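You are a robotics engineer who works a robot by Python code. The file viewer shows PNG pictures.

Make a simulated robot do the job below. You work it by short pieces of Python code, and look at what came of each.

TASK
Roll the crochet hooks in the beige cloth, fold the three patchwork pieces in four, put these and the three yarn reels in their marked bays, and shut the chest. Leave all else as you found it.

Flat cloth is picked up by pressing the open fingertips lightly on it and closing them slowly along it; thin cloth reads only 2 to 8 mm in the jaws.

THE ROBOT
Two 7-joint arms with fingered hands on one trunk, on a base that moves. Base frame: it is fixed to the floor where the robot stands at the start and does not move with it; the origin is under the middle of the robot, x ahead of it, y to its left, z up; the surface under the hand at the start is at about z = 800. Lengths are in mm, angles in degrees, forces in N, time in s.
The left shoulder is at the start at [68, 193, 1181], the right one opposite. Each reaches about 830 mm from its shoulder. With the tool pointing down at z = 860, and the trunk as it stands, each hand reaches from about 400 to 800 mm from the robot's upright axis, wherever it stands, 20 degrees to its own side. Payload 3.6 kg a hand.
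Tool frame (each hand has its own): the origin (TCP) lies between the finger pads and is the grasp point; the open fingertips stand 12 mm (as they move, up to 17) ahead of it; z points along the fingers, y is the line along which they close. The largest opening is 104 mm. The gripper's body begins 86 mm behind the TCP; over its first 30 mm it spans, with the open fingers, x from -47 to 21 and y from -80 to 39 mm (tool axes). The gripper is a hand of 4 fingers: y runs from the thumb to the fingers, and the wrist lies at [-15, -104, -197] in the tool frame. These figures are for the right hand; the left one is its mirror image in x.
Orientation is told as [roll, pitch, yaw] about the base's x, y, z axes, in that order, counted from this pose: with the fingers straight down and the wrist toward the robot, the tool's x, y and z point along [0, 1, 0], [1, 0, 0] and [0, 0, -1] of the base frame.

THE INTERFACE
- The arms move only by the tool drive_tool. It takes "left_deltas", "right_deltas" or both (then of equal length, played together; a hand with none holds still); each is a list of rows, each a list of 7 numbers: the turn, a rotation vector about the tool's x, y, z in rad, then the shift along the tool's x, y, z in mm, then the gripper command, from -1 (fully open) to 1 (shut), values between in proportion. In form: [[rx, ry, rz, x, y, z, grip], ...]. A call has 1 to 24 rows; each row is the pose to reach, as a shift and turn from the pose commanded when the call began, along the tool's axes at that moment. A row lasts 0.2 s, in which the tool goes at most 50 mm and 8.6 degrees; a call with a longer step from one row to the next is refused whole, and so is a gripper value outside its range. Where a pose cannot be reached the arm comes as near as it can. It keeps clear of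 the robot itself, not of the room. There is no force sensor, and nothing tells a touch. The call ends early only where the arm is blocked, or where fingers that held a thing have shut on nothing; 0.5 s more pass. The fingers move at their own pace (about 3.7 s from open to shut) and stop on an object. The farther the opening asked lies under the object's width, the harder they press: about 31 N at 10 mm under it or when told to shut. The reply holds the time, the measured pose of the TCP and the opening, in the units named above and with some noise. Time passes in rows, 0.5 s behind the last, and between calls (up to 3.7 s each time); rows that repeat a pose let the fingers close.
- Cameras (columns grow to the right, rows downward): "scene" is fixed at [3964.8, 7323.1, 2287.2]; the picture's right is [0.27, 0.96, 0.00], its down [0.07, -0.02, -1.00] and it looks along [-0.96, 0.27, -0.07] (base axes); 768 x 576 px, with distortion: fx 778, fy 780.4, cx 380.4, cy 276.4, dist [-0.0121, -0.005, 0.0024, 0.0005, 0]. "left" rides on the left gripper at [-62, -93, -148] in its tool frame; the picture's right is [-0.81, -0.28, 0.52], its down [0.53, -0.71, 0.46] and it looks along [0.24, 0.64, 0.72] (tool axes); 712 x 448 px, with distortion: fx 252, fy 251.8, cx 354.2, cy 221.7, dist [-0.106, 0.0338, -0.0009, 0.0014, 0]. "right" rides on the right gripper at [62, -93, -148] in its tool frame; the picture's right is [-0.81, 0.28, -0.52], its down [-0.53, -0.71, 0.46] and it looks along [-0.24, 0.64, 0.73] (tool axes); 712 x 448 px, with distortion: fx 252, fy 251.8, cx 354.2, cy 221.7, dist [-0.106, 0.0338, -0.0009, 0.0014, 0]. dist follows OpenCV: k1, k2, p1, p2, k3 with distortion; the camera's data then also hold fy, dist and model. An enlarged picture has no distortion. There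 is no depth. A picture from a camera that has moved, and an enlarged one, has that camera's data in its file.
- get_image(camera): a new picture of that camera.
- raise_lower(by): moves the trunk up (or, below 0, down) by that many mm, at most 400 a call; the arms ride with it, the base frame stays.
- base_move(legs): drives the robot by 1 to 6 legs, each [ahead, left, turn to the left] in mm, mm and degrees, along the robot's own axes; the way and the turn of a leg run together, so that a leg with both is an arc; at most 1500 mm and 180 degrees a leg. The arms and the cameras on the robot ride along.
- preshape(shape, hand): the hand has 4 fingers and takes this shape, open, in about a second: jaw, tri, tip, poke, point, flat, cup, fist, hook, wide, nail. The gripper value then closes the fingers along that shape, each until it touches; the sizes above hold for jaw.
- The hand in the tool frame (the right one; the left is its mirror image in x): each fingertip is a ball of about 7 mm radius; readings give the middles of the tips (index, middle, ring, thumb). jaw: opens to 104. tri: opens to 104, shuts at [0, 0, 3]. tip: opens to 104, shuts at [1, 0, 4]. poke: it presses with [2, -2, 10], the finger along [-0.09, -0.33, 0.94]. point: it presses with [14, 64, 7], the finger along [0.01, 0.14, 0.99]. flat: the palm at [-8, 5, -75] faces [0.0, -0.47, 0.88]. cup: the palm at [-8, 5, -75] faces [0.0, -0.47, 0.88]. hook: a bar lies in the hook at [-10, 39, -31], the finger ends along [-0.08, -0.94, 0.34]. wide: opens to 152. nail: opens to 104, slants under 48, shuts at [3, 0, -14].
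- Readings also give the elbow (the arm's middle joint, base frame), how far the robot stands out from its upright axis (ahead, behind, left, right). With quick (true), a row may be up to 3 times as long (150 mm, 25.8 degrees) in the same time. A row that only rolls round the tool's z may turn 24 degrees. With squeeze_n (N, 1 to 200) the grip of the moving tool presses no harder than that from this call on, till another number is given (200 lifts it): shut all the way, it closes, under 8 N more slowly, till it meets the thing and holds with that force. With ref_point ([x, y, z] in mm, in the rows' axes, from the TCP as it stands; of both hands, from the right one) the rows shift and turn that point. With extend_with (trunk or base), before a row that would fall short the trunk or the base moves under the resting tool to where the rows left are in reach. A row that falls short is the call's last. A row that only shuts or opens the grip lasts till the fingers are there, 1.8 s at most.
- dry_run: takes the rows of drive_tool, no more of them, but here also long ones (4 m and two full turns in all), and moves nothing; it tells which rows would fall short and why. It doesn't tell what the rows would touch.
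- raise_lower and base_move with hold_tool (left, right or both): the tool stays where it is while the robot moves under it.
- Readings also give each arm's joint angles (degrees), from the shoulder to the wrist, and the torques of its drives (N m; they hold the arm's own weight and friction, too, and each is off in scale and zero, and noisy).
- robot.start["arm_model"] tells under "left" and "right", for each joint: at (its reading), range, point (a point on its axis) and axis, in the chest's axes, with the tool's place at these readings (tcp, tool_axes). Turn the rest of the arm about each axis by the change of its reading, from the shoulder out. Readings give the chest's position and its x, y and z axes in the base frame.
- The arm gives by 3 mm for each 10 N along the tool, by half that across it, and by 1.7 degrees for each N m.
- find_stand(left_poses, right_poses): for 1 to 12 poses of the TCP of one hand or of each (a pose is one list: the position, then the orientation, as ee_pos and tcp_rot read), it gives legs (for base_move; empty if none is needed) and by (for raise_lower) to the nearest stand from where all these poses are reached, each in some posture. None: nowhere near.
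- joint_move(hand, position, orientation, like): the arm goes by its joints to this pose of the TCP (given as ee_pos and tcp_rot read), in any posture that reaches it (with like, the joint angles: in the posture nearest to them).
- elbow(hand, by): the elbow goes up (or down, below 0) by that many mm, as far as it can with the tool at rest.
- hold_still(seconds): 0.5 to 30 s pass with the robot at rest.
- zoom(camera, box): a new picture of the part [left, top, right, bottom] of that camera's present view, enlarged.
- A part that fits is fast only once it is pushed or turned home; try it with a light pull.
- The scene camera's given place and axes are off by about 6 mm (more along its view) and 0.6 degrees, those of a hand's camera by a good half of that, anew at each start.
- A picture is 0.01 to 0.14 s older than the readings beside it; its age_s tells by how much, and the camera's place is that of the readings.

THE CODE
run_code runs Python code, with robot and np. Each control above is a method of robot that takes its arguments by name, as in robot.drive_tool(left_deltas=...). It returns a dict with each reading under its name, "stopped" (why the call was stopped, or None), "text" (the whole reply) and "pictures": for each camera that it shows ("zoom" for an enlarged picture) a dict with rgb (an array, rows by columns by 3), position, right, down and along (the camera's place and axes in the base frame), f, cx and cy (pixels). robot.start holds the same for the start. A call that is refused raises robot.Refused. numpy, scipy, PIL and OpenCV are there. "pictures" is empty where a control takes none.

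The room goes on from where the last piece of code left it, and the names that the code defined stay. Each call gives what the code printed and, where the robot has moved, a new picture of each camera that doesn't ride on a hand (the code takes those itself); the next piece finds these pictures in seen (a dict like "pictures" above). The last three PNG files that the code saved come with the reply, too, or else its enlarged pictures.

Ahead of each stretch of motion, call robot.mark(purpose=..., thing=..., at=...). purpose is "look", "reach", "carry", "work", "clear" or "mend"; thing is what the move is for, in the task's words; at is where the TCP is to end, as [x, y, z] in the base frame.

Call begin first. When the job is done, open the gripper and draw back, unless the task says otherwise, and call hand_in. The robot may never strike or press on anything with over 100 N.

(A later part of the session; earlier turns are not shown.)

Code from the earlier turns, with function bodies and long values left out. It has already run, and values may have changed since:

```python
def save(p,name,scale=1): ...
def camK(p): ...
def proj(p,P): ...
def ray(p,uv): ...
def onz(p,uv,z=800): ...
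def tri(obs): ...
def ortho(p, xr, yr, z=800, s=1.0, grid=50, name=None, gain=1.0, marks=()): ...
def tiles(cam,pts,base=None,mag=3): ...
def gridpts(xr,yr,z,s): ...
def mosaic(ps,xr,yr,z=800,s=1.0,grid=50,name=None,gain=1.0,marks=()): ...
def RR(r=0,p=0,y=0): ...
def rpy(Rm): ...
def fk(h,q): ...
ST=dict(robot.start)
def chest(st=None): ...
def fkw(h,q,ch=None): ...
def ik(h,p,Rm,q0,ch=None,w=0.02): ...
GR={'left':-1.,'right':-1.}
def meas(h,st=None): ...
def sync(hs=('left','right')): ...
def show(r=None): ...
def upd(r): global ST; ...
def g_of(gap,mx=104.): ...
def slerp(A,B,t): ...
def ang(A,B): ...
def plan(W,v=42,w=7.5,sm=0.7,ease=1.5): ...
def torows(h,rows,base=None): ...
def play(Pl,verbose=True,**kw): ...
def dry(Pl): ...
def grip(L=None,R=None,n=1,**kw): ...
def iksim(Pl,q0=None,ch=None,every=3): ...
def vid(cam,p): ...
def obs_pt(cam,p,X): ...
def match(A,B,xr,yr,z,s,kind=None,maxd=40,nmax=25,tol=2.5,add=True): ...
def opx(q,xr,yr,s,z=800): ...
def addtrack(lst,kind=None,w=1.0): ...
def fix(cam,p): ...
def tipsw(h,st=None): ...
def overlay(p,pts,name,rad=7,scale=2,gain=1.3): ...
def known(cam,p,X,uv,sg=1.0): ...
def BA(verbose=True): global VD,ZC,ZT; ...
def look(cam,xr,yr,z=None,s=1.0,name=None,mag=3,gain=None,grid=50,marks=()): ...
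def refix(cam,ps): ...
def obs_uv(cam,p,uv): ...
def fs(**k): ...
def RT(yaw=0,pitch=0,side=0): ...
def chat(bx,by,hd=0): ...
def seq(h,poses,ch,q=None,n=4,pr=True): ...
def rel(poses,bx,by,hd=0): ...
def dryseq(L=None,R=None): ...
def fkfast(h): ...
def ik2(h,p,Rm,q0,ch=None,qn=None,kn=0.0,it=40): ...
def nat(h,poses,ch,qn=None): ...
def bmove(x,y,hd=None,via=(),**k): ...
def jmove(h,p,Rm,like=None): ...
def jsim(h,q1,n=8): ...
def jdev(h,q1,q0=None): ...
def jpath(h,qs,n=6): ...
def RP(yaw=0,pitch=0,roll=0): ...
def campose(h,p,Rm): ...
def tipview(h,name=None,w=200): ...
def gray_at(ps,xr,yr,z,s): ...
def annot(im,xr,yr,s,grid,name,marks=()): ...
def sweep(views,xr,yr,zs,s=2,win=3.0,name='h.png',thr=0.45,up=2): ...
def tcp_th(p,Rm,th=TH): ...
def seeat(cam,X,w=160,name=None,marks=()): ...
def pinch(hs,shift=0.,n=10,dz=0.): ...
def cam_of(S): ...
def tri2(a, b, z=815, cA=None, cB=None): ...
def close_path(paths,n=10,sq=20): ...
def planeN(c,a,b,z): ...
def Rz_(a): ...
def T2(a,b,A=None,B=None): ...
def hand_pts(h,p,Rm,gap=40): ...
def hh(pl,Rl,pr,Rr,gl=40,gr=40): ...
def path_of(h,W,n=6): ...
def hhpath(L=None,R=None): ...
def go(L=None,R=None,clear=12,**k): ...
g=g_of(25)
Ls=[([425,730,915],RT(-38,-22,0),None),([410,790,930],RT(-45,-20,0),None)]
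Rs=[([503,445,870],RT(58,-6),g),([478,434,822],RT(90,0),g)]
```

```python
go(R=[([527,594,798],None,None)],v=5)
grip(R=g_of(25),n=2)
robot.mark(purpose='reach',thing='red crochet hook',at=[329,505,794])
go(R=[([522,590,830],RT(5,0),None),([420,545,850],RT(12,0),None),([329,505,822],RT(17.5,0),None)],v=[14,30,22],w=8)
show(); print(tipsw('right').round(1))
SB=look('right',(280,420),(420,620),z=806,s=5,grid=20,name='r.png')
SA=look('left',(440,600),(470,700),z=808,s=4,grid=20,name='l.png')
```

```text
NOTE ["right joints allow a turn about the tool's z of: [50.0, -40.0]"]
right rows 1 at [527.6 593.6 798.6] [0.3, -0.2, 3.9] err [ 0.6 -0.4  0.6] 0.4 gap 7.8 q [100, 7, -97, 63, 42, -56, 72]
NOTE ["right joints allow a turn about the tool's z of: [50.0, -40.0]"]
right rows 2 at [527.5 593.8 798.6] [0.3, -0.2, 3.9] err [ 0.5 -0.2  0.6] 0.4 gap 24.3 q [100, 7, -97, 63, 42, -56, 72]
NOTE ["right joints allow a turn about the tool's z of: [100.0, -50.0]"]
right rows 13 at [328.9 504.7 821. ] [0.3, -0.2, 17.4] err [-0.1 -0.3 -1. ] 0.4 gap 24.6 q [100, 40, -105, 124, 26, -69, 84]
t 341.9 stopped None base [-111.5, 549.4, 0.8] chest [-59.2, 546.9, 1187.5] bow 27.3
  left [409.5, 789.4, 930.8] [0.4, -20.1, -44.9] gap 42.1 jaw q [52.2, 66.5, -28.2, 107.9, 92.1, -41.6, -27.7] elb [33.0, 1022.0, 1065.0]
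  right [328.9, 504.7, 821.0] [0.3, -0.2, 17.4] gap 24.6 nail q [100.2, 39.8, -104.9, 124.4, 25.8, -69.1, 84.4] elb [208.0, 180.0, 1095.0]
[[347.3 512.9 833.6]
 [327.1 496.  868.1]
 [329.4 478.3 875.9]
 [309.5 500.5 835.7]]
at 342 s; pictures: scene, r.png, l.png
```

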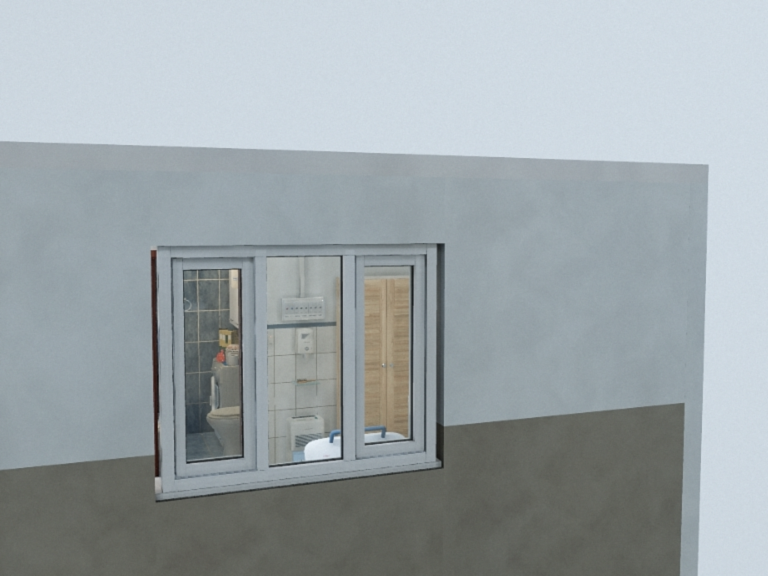

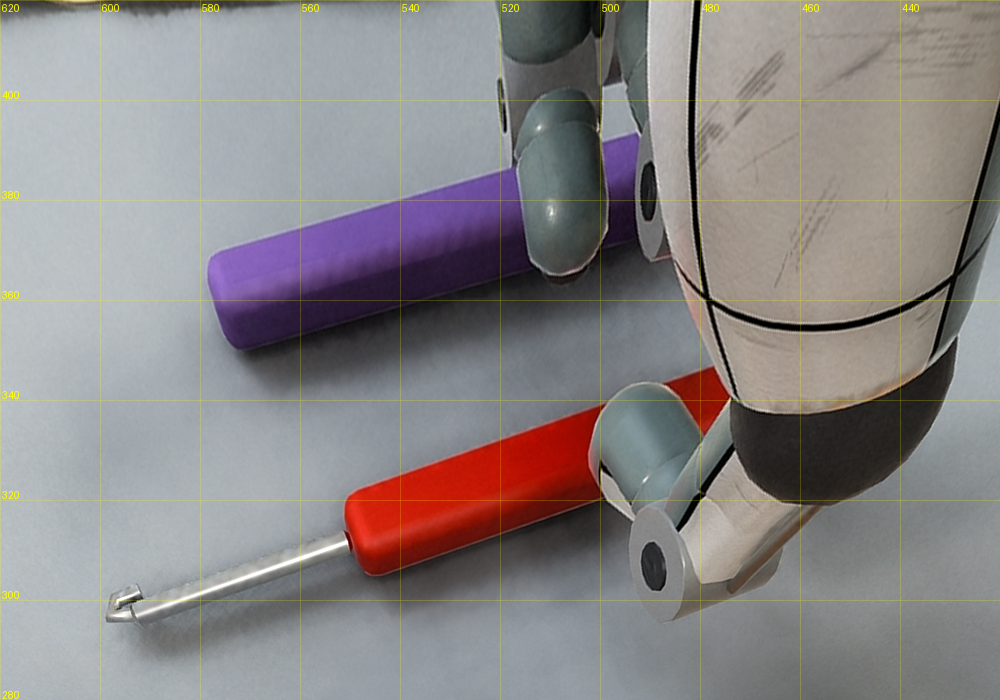

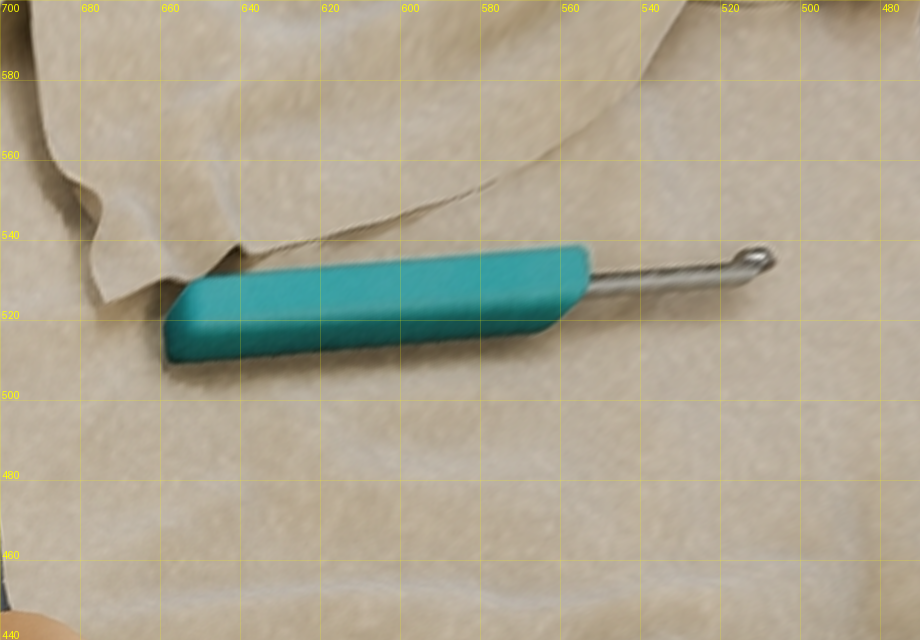

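```python
go(R=[([326.8,505,794.5],RT(17.7,0),None)],v=8)
close_path({'right':(None,None)},n=3,sq=8)
assert ST['right_finger_gap']>6
robot.mark(purpose='carry',thing='red crochet hook onto the beige cloth',at=[513,558,809])
go(R=[([330,506,828],RT(17,0),None),([430,535,845],RT(9,0),None),([511,558,828],RT(4.3,0),None),([512.5,558,810],RT(4.3,0),None)],v=[11,28,22,8],w=8)
print(ST['right_finger_gap'],ST['right_fingertips'])
SB=look('right',(440,600),(470,700),z=812,s=4,grid=20,name='r.png')
SA=look('left',(440,600),(470,700),z=812,s=4,grid=20,name='l.png')
```

```text
NOTE ["right joints allow a turn about the tool's z of: [100.0, -50.0]"]
right rows 5 at [326.9 505.7 793.8] [0.3, -0.2, 17.5] err [ 0.1  0.7 -0.7] 0.4 gap 24.6 q [96, 39, -106, 121, 22, -67, 85]
right [326.9, 505.7, 794.2] gap 10.8 [[3.3, 12.1, -13.5], [-7.9, -3.8, -54.6], [-25.3, -6.3, -63.2], [3.9, -13.2, -15.8]]
NOTE ["right joints allow a turn about the tool's z of: [70.0, -40.0]"]
right rows 15 at [512.4 558.2 810.4] [0.0, -0.3, 4.6] err [-0.1  0.2  0.4] 0.4 gap 10.5 q [101, 16, -97, 75, 40, -59, 73]
10.5 [[3.3, 12.1, -13.5], [-7.4, -3.1, -59.4], [-25.6, -3.9, -65.4], [3.9, -13.2, -15.8]]
at 349 s; pictures: scene, r.png, l.png
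```

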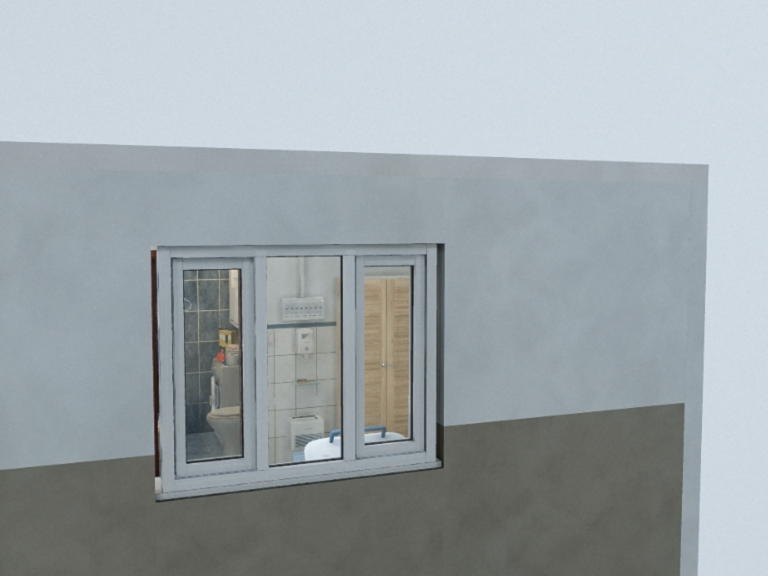

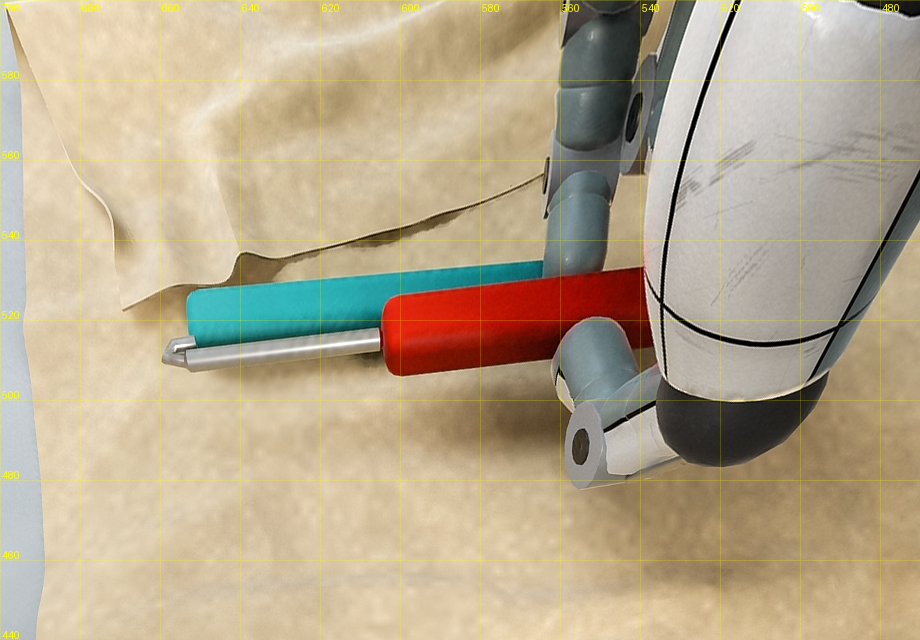

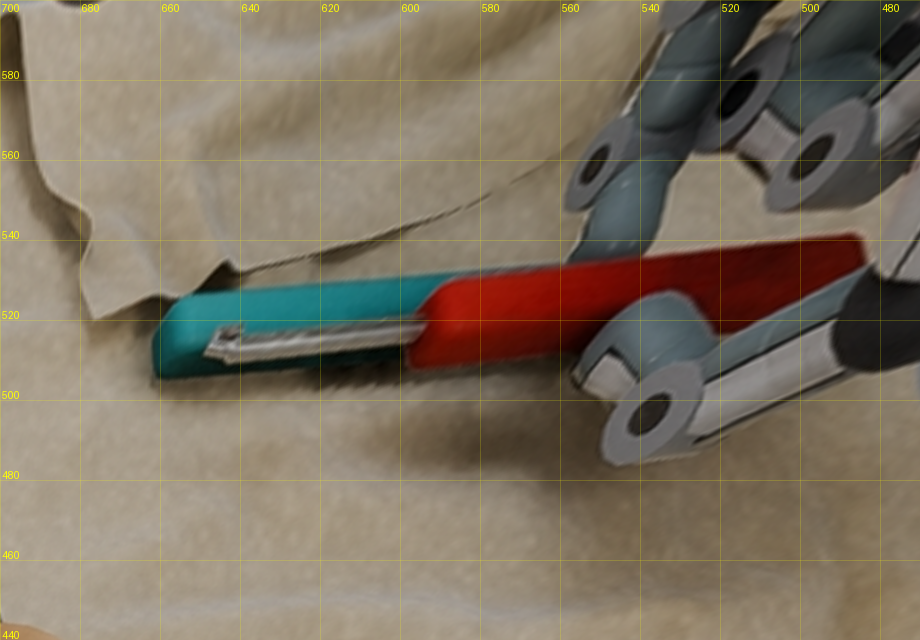

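```python
go(R=[([513,558,808.5],None,None)],v=5)
grip(R=g_of(25),n=2)
robot.mark(purpose='reach',thing='purple crochet hook',at=[375,519,794])
go(R=[([505,556,838],RT(5,0),None),([430,535,848],RT(11,0),None),([375.5,519,822],RT(15,0),None)],v=[14,28,20],w=8)
show(); print(tipsw('right').round(1))
SB=look('right',(320,440),(420,620),z=806,s=5,grid=20,name='r.png')
SA=look('left',(440,600),(470,700),z=808,s=4,grid=20,name='l.png')
```

```text
NOTE ["right joints allow a turn about the tool's z of: [70.0, -40.0]"]
right rows 1 at [513.3 557.8 809.2] [0.0, -0.3, 4.5] err [ 0.3 -0.2  0.7] 0.4 gap 10.5 q [101, 16, -97, 74, 40, -59, 73]
NOTE ["right joints allow a turn about the tool's z of: [70.0, -40.0]"]
right rows 2 at [513.3 557.9 809.4] [0.0, -0.3, 4.6] err [ 0.3 -0.1  0.9] 0.4 gap 24.3 q [101, 16, -97, 74, 40, -59, 73]
NOTE ["right joints allow a turn about the tool's z of: [110.0, -50.0]"]
right rows 10 at [374.9 519.6 821.6] [0.3, -0.4, 15.2] err [-0.6  0.6 -0.4] 0.5 gap 24.3 q [101, 35, -102, 114, 30, -66, 82]
t 353.2 stopped None base [-111.5, 549.4, 0.8] chest [-59.4, 546.9, 1188.1] bow 27.3
  left [409.4, 789.3, 930.6] [0.3, -20.1, -44.9] gap 42.1 jaw q [52.1, 66.4, -28.3, 107.8, 92.1, -41.6, -27.8] elb [32.0, 1021.0, 1065.0]
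  right [374.9, 519.6, 821.6] [0.3, -0.4, 15.2] gap 24.3 nail q [101.0, 34.9, -102.5, 114.4, 30.1, -66.4, 82.1] elb [223.0, 203.0, 1097.0]
[[393.1 527.6 834.7]
 [373.5 509.2 869.8]
 [375.2 492.7 876.5]
 [354.5 516.2 836.1]]
at 353 s; pictures: scene, r.png, l.png
```

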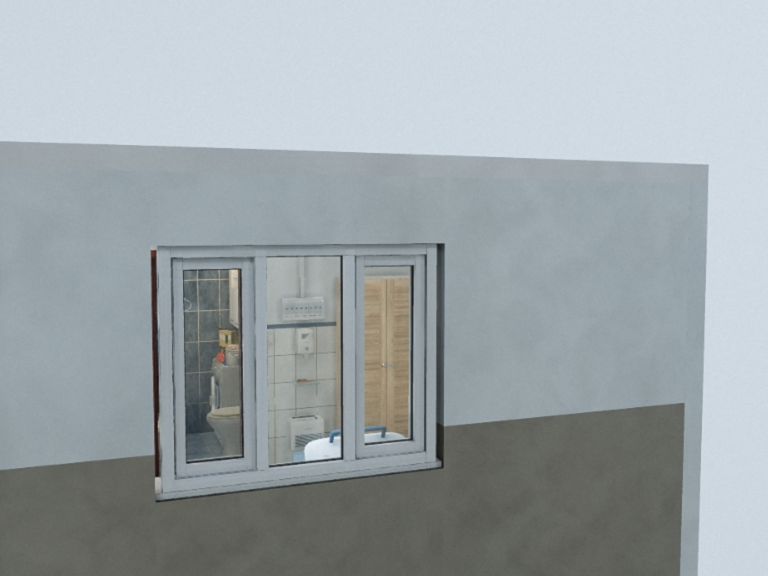

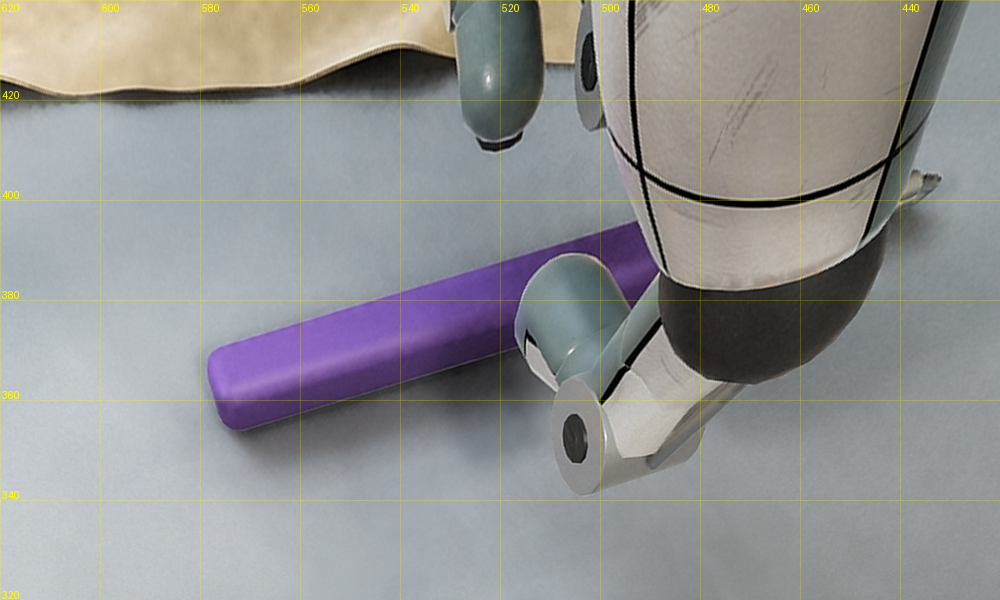

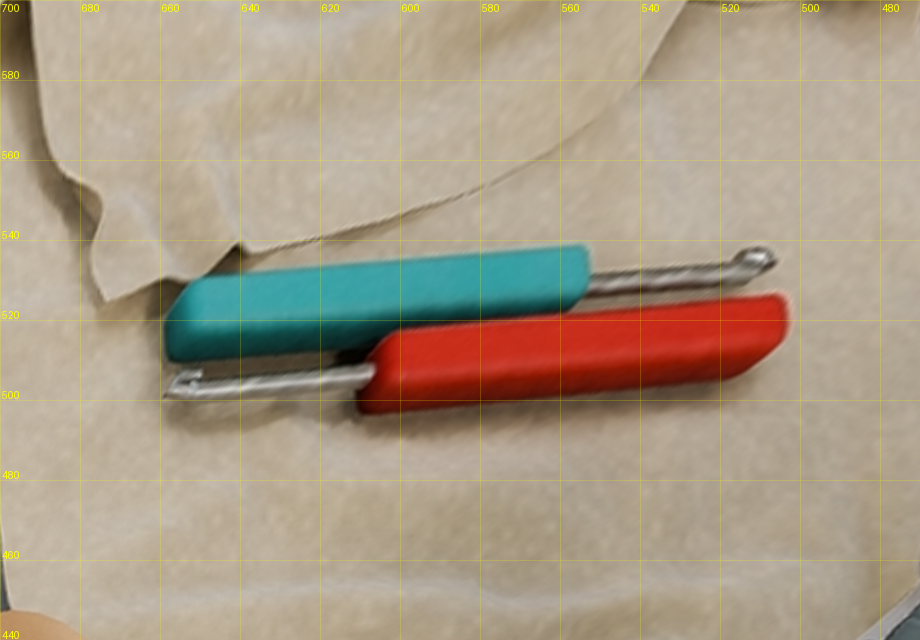

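```python
go(R=[([377.6,520,794.5],RT(16,0),None)],v=8)
close_path({'right':(None,None)},n=3,sq=8)
assert ST['right_finger_gap']>6
robot.mark(purpose='carry',thing='purple crochet hook onto the beige cloth',at=[493,599,809])
go(R=[([380,522,826],RT(15,0),None),([440,565,840],RT(9,0),None),([491,598,826],RT(4.6,0),None),([492.5,599,809.5],RT(4.6,0),None)],v=[11,26,20,8],w=8)
print(ST['right_finger_gap'],ST['right_fingertips'])
SB=look('right',(440,600),(470,700),z=821,s=4,grid=20,name='r.png')
SA=look('left',(440,600),(470,700),z=821,s=4,grid=20,name='l.png')
```

```text
NOTE ["right joints allow a turn about the tool's z of: [120.0, -50.0]"]
right rows 5 at [378.1 520.1 794.3] [0.2, -0.2, 16.1] err [ 0.5  0.1 -0.2] 0.3 gap 24.3 q [98, 34, -103, 110, 27, -63, 81]
right [378.0, 520.1, 794.7] gap 8.9 [[4.8, 11.0, -14.3], [-8.2, -4.2, -53.3], [-25.0, -8.3, -62.4], [3.0, -13.1, -15.8]]
NOTE ["right joints allow a turn about the tool's z of: [70.0, -40.0]"]
right rows 13 at [492.3 599.  809.9] [0.3, -0.2, 4.6] err [-0.2  0.   0.4] 0.4 gap 8.4 q [100, 11, -98, 76, 39, -63, 77]
8.4 [[4.8, 11.0, -14.3], [-8.5, -1.8, -58.1], [-24.8, -4.4, -66.1], [2.8, -12.4, -15.1]]
at 360 s; pictures: scene, r.png, l.png
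```

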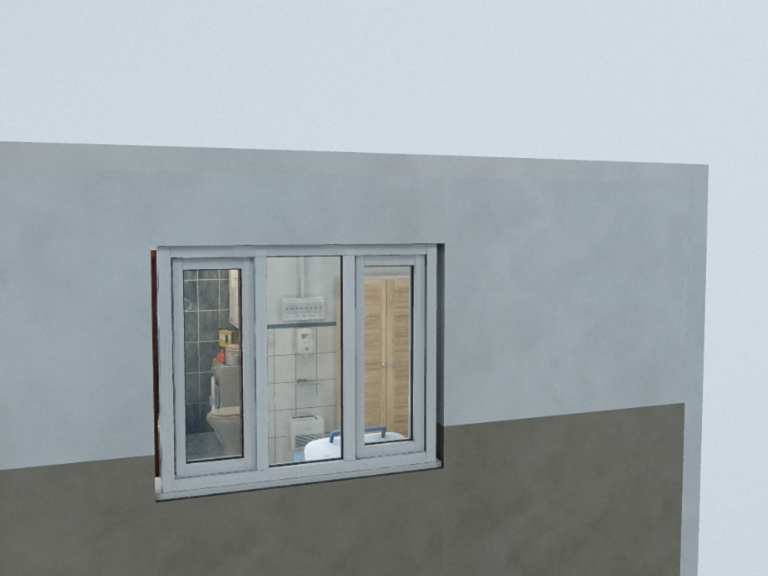

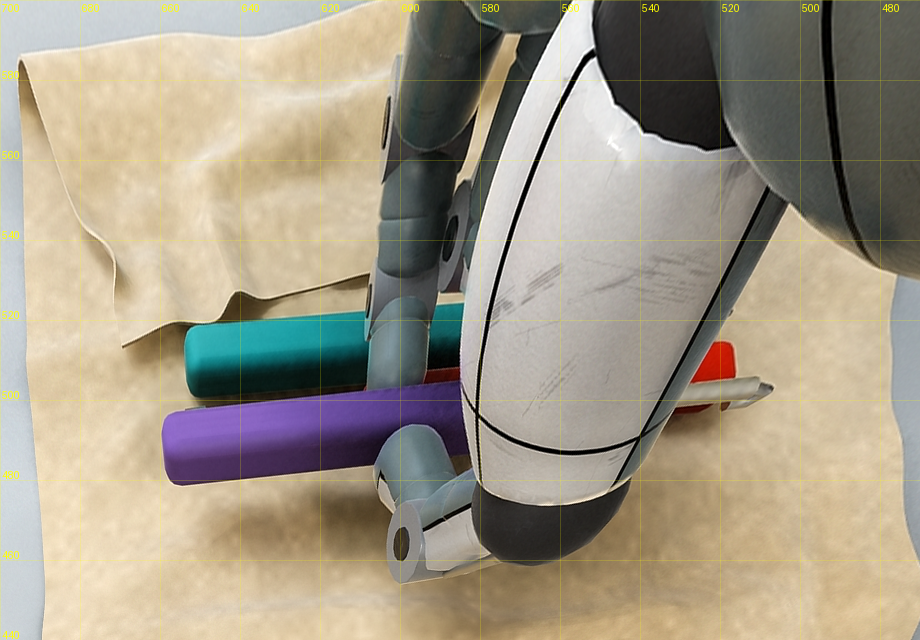

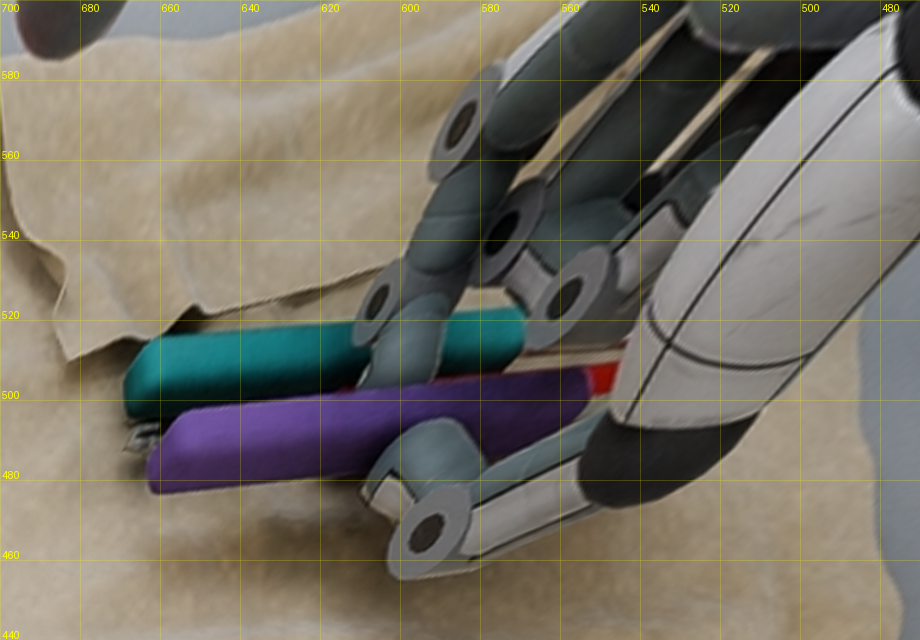

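```python
go(R=[([492.2,598,808.5],RT(3.8,0),None)],v=5)
grip(R=g_of(25),n=2)
robot.mark(purpose='reach',thing='beige cloth (near edge)',at=[470,490,870])
go(R=[([485,594,842],RT(5,0),None),([470,490,880],RT(14,0),None)],v=[14,26],w=8)
upd(robot.preshape(shape='jaw',hand='right')); GR['right']=-1.
show()
SB=look('right',(400,700),(430,730),z=803,s=3,grid=20,name='r.png')
SA=look('left',(400,700),(430,730),z=803,s=3,grid=20,name='l.png')
```

```text
NOTE ["right joints allow a turn about the tool's z of: [60.0, -40.0]"]
right rows 1 at [492.1 597.4 808.7] [0.3, -0.3, 3.8] err [-0.1 -0.6  0.2] 0.4 gap 8.4 q [100, 11, -97, 76, 38, -63, 78]
NOTE ["right joints allow a turn about the tool's z of: [60.0, -40.0]"]
right rows 2 at [492.1 597.8 809. ] [0.3, -0.3, 3.8] err [-0.1 -0.2  0.5] 0.4 gap 24.6 q [100, 11, -97, 76, 38, -63, 78]
NOTE ["right joints allow a turn about the tool's z of: [130.0, -110.0]"]
right rows 9 at [468.9 489.9 880. ] [0.3, -0.3, 13.8] err [-1.1 -0.1  0. ] 0.5 gap 24.6 q [109, 35, -97, 100, 47, -59, 65]
t 365.0 stopped None base [-111.5, 549.4, 0.8] chest [-59.2, 546.9, 1187.2] bow 27.3
  left [409.5, 789.4, 930.8] [0.4, -20.1, -44.9] gap 42.1 jaw q [52.2, 66.5, -28.2, 108.0, 92.1, -41.6, -27.6] elb [33.0, 1022.0, 1065.0]
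  right [469.1, 489.8, 879.9] [0.3, -0.2, 13.8] gap 94.8 jaw q [108.9, 35.2, -97.2, 99.6, 47.2, -59.3, 65.2] elb [232.0, 202.0, 1134.0]
at 371 s; pictures: scene, r.png, l.png
```

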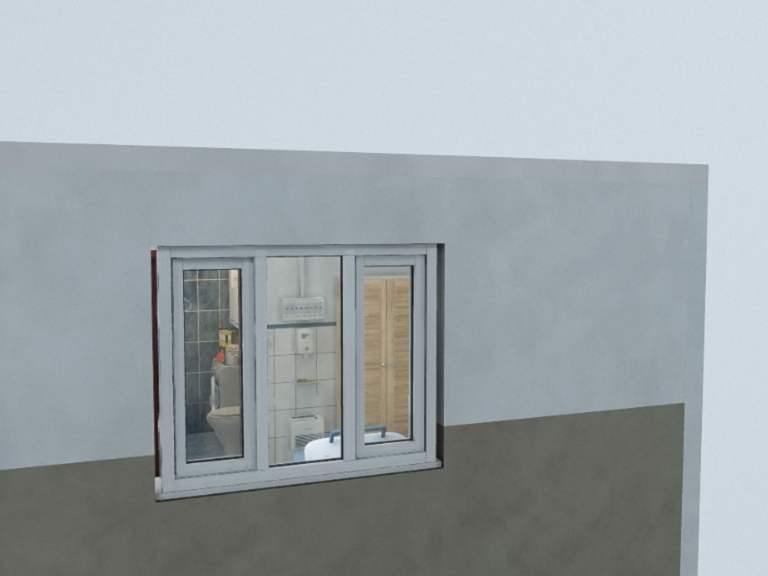

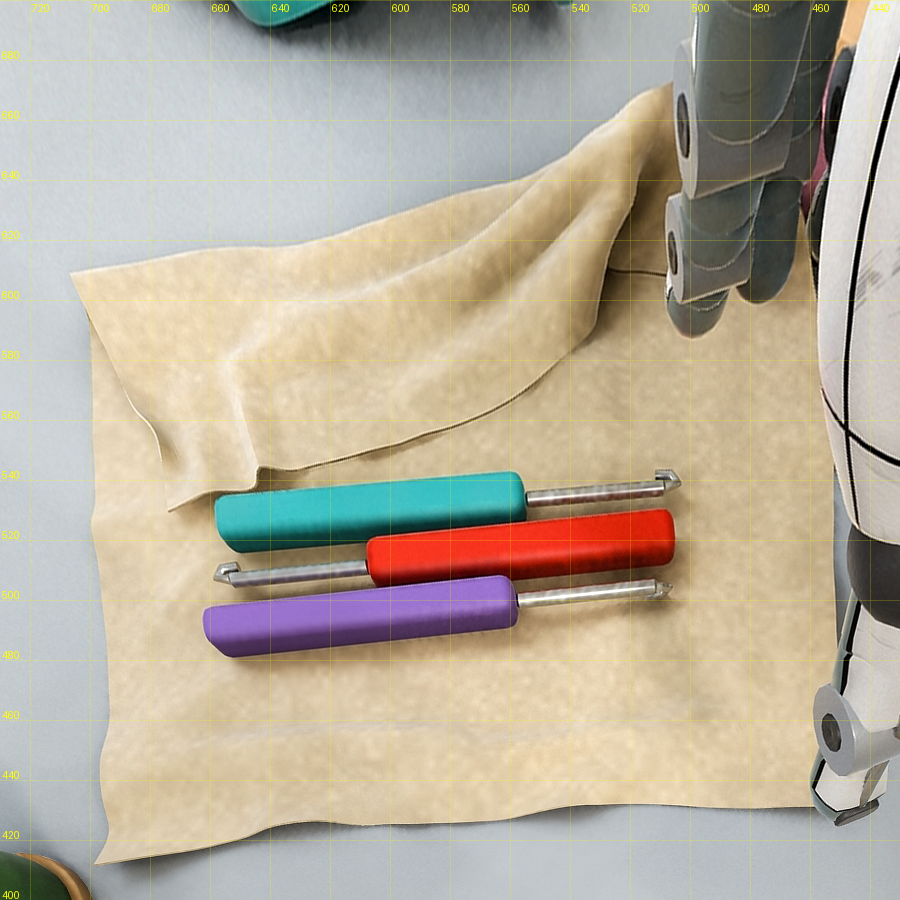

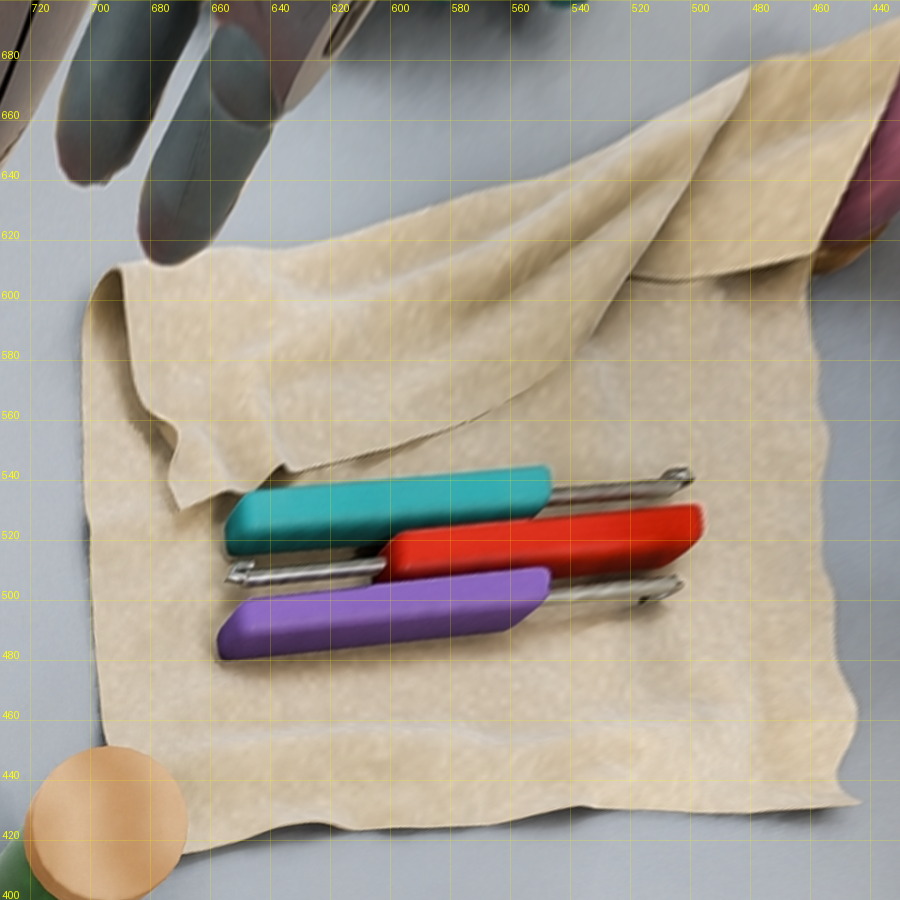

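```python
robot.mark(purpose='reach',thing='beige cloth (near edge)',at=[462,487,809])
bmove(-22,583,1.0)
show()
g=g_of(37)
Ls=[([470,730,890],RT(-18,-8),g),([450,678,835],RT(3,-1),g)]
Rs=[([500,500,870],RT(8,0),g),([464,487,835],RT(4,-1),g)]
Pl=go(L=Ls,R=Rs,v=20,w=6,test=True)
dryseq(L=[Ls[0][:2],Ls[1][:2],([450,678,809],RT(3,-1)),([468,678,809],RT(3,-1)),([478,678,835],RT(3,15)),([497,678,832],RT(3,40))],R=[Rs[0][:2],Rs[1][:2],([464,487,809],RT(4,-1)),([482,487,809],RT(4,-1)),([492,487,835],RT(4,15)),([511,487,832],RT(4,40))])
```

```text
t 372.9 stopped None base [-18.5, 579.1, 1.1] chest [33.1, 580.7, 1187.2] bow 27.4
  left [500.8, 824.7, 930.4] [0.3, -20.1, -44.7] gap 42.1 jaw q [52.2, 66.5, -28.2, 108.0, 92.1, -41.6, -27.6] elb [123.0, 1055.0, 1065.1]
  right [561.4, 525.3, 879.6] [0.3, -0.2, 14.0] gap 96.7 jaw q [108.9, 35.2, -97.2, 99.6, 47.2, -59.3, 65.2] elb [324.0, 237.0, 1134.0]
t 372.9 stopped None base [-18.5, 579.1, 1.1] chest [33.1, 580.7, 1187.2] bow 27.4
  left [500.8, 824.7, 930.4] [0.3, -20.1, -44.7] gap 42.1 jaw q [52.2, 66.5, -28.2, 108.0, 92.1, -41.6, -27.6] elb [123.0, 1055.0, 1065.1]
  right [561.4, 525.3, 879.6] [0.3, -0.2, 14.0] gap 96.7 jaw q [108.9, 35.2, -97.2, 99.6, 47.2, -59.3, 65.2] elb [324.0, 237.0, 1134.0]
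hand clearance 25
rows 11
every row is in reach
left fingertips at the last pose, as now bent (base frame): [[479.0, 673.0, 832.0], [478.0, 690.0, 832.0], [477.0, 707.0, 835.0], [421.0, 676.0, 832.0]]
right fingertips at the last pose, as now bent (base frame): [[519.0, 497.0, 832.0], [523.0, 480.0, 832.0], [524.0, 464.0, 835.0], [405.0, 483.0, 833.0]]
every row is in reach
at 374 s; pictures: scene
```

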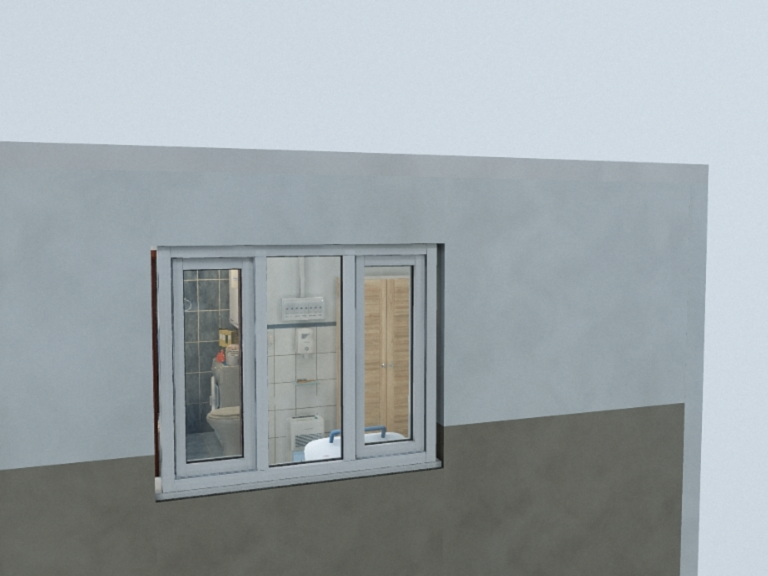

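```python
Ls=[([470,730,890],RT(-18,-8),g),([450,675,826],RT(3,-1),g)]
Rs=[([500,500,870],RT(8,0),g),([464,488,826],RT(4,-1),g)]
go(L=Ls,R=Rs,v=[18,16],w=6); show(); print(tipsw('left').round(1),tipsw('right').round(1))
mk=[(*t[:2],803) for t in list(tipsw('left'))+list(tipsw('right'))]
SA=look('left',(380,560),(540,730),z=803,s=4,grid=20,name='l.png',marks=mk)
SB=look('right',(380,560),(430,620),z=803,s=4,grid=20,name='r.png',marks=mk)
```

```text
hand clearance 21
NOTE ["left joints allow a turn about the tool's z of: [240.0, -60.0]", "right joints allow a turn about the tool's z of: [100.0, -50.0]"]
left rows 13 at [449.9 674.9 825.9] [0.0, -1.1, 3.1] err [-0.1 -0.1 -0.1] 0.1 gap 37.0 q [52, 29, -47, 121, 8, -92, 55]
right rows 13 at [464.  488.1 825.9] [-0.2, -0.9, 3.9] err [ 0.   0.1 -0.1] 0.2 gap 38.3 q [99, 44, -100, 120, 27, -72, 88]
t 379.1 stopped None base [-18.2, 579.2, 1.1] chest [32.6, 580.7, 1188.2] bow 27.2
  left [449.9, 674.9, 825.9] [0.0, -1.1, 3.1] gap 37.0 jaw q [52.3, 29.1, -47.1, 121.3, 8.3, -91.9, 54.6] elb [183.0, 909.0, 931.0]
  right [464.0, 488.1, 825.9] [-0.2, -0.9, 3.9] gap 38.3 jaw q [98.7, 44.2, -100.3, 120.0, 27.3, -72.0, 87.6] elb [287.0, 196.0, 1097.0]
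[[475.8 670.5 822.3]
 [474.8 687.8 822.2]
 [474.4 704.3 825. ]
 [423.4 673.3 821.9]] [[489.5 495.8 822.3]
 [490.7 479.3 823. ]
 [491.1 462.3 826.1]
 [437.2 486.5 822.8]]
at 379 s; pictures: scene, l.png, r.png
```

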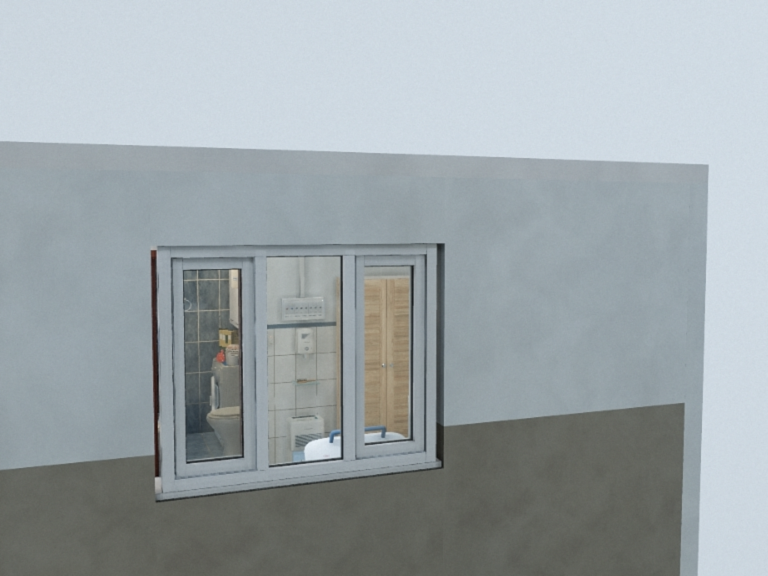

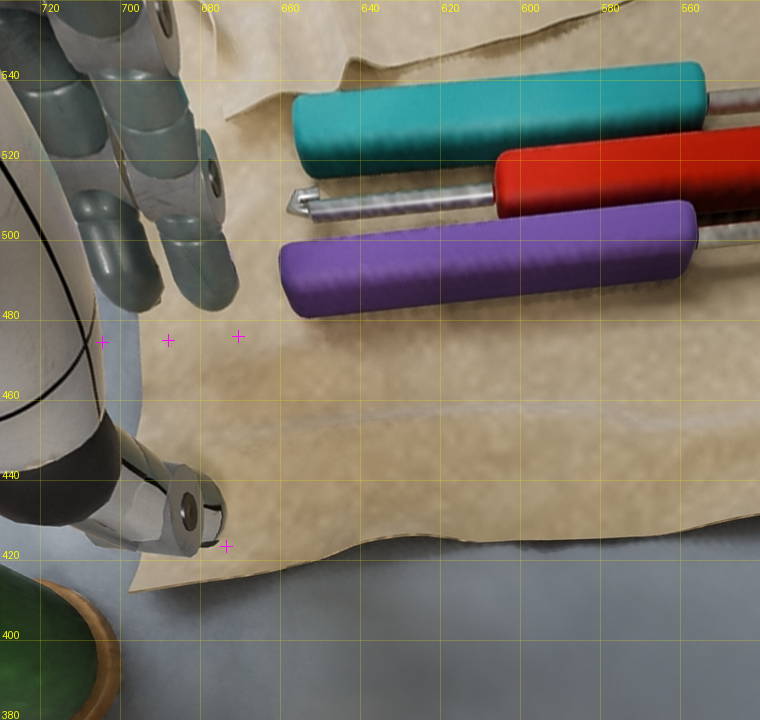

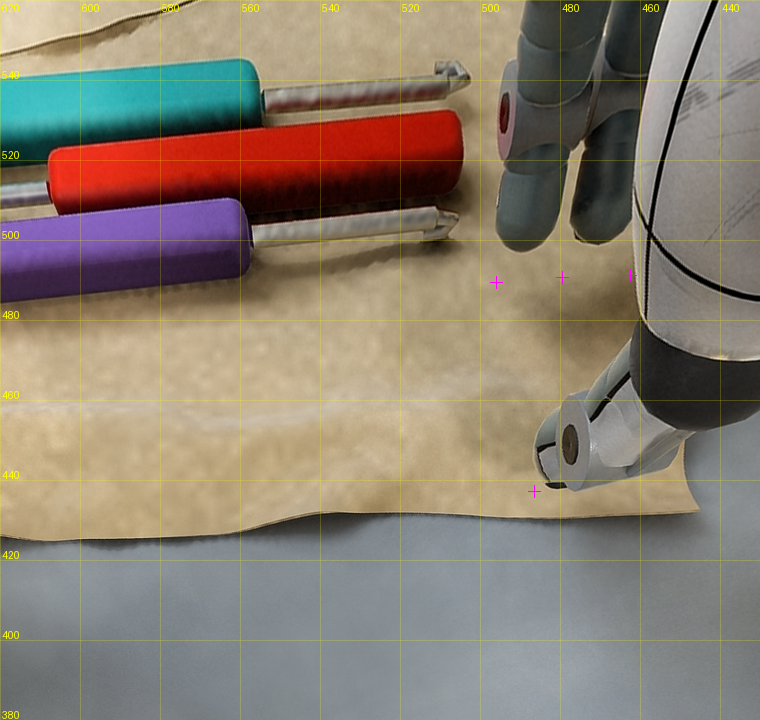

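```python
go(L=[([450,675,808.8],None,None)],R=[([464.5,488,808.8],None,None)],v=7)
close_path({'left':([461,675.5,808.8],None),'right':([475.5,488.7,808.8],None)},n=10)
SA=look('left',(380,560),(540,730),z=812,s=4,grid=20,name='l.png')
SB=look('right',(380,560),(430,620),z=812,s=4,grid=20,name='r.png')
```

```text
hand clearance 21
NOTE ["left joints allow a turn about the tool's z of: [240.0, -60.0]", "right joints allow a turn about the tool's z of: [100.0, -50.0]"]
left rows 4 at [449.7 674.8 812.2] [0.0, -1.1, 2.9] err [-0.3 -0.2  3.4] 0.1 gap 37.3 q [52, 30, -48, 120, 8, -89, 56]
right rows 4 at [464.1 488.6 812.4] [0.0, -0.8, 3.9] err [-0.4  0.6  3.6] 0.2 gap 39.2 q [98, 43, -102, 118, 26, -70, 89]
left [460.4, 674.7, 811.4] gap 6.2 [[-4.9, 9.2, 3.6], [11.4, 7.6, 1.7], [28.6, 4.9, 0.7], [0.4, -4.5, 0.3]]
right [475.3, 488.4, 811.3] gap 4.9 [[7.7, 7.0, 2.6], [-10.4, 6.3, 1.1], [-27.1, 5.4, 1.0], [0.0, -4.0, 0.4]]
at 383 s; pictures: scene, l.png, r.png
```

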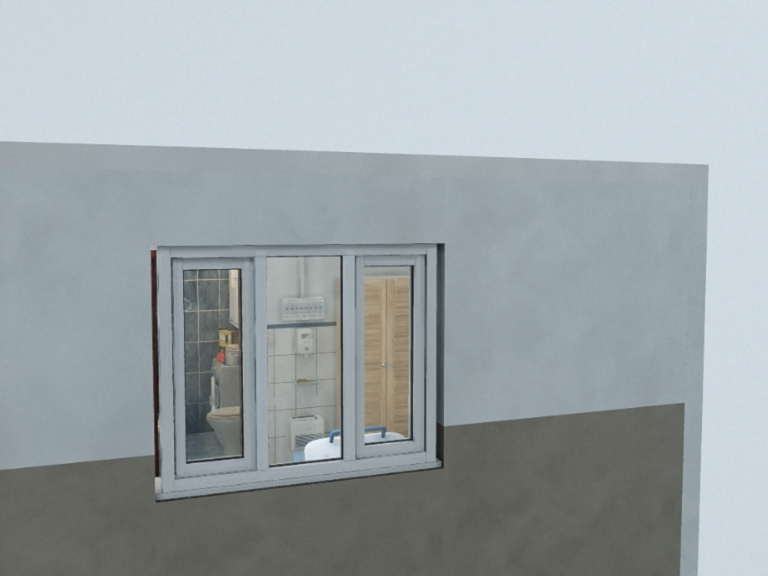

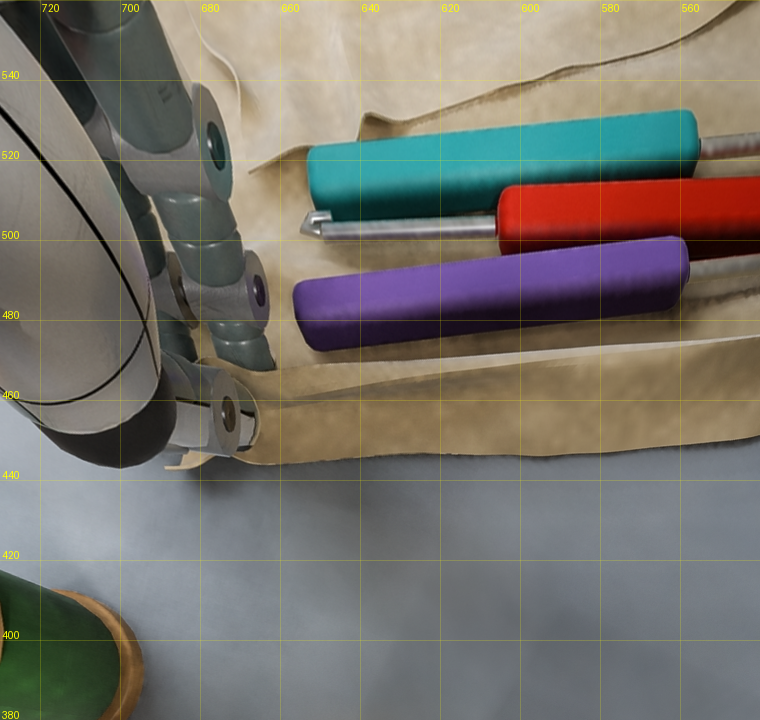

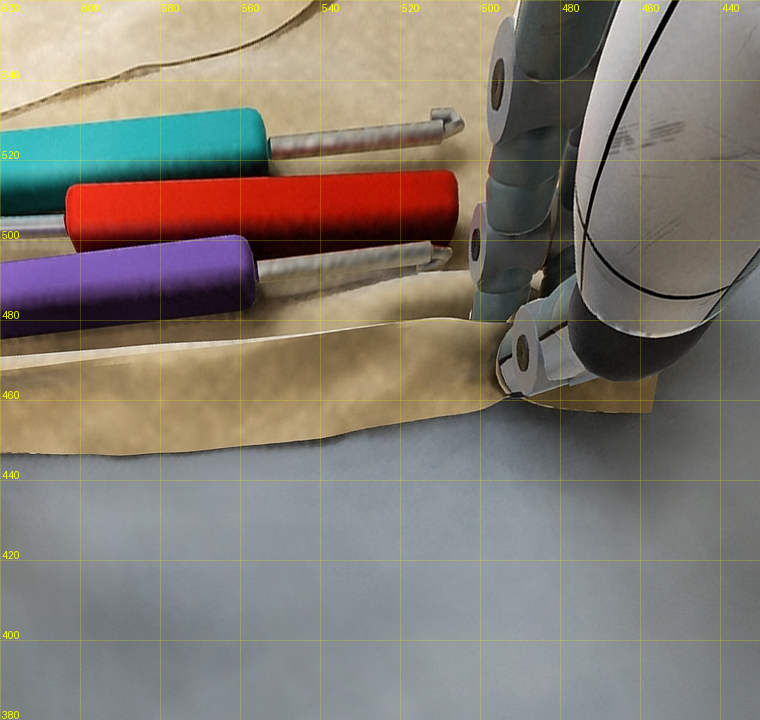

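```python
robot.mark(purpose='work',thing='beige cloth (near flap over the hooks)',at=[500,488,830])
go(L=[([466,676,824],RT(3,5),None),([486,677,830],RT(3,20),None)],R=[([480,488,824],RT(4,5),None),([500,487,830],RT(4,20),None)],v=8,w=5)
print(ST['left_fingertips'],ST['right_fingertips'])
SA=look('left',(400,580),(540,730),z=815,s=4,grid=20,name='l.png')
SB=look('right',(400,580),(430,620),z=815,s=4,grid=20,name='r.png')
HZ=sweep([SA,SB],(430,580),(480,690),np.arange(795,845,0.6),s=2.5,win=2.5)
```

```text
hand clearance 21
NOTE ["left joints allow a turn about the tool's z of: [120.0, -110.0]", "right joints allow a turn about the tool's z of: [110.0, -110.0]"]
left rows 7 at [485.8 677.2 830.5] [-0.1, 20.2, 3.0] err [-0.2  0.2  0.5] 0.2 gap 3.8 q [66, 21, -41, 99, 30, -101, 44]
right rows 7 at [499.4 487.5 830.5] [0.1, 19.9, 4.1] err [-0.6  0.5  0.5] 0.2 gap 3.2 q [106, 36, -98, 97, 64, -69, 64]
[[-7.9, 9.2, 4.0], [9.8, 5.1, 0.7], [29.3, 4.3, 1.0], [-1.5, -4.3, 1.1]] [[4.9, 7.9, 4.1], [-10.6, 6.0, 1.6], [-26.7, 3.7, 0.2], [-1.9, -3.2, -0.2]]
at 386 s; pictures: scene, l.png, r.png, h.png
```

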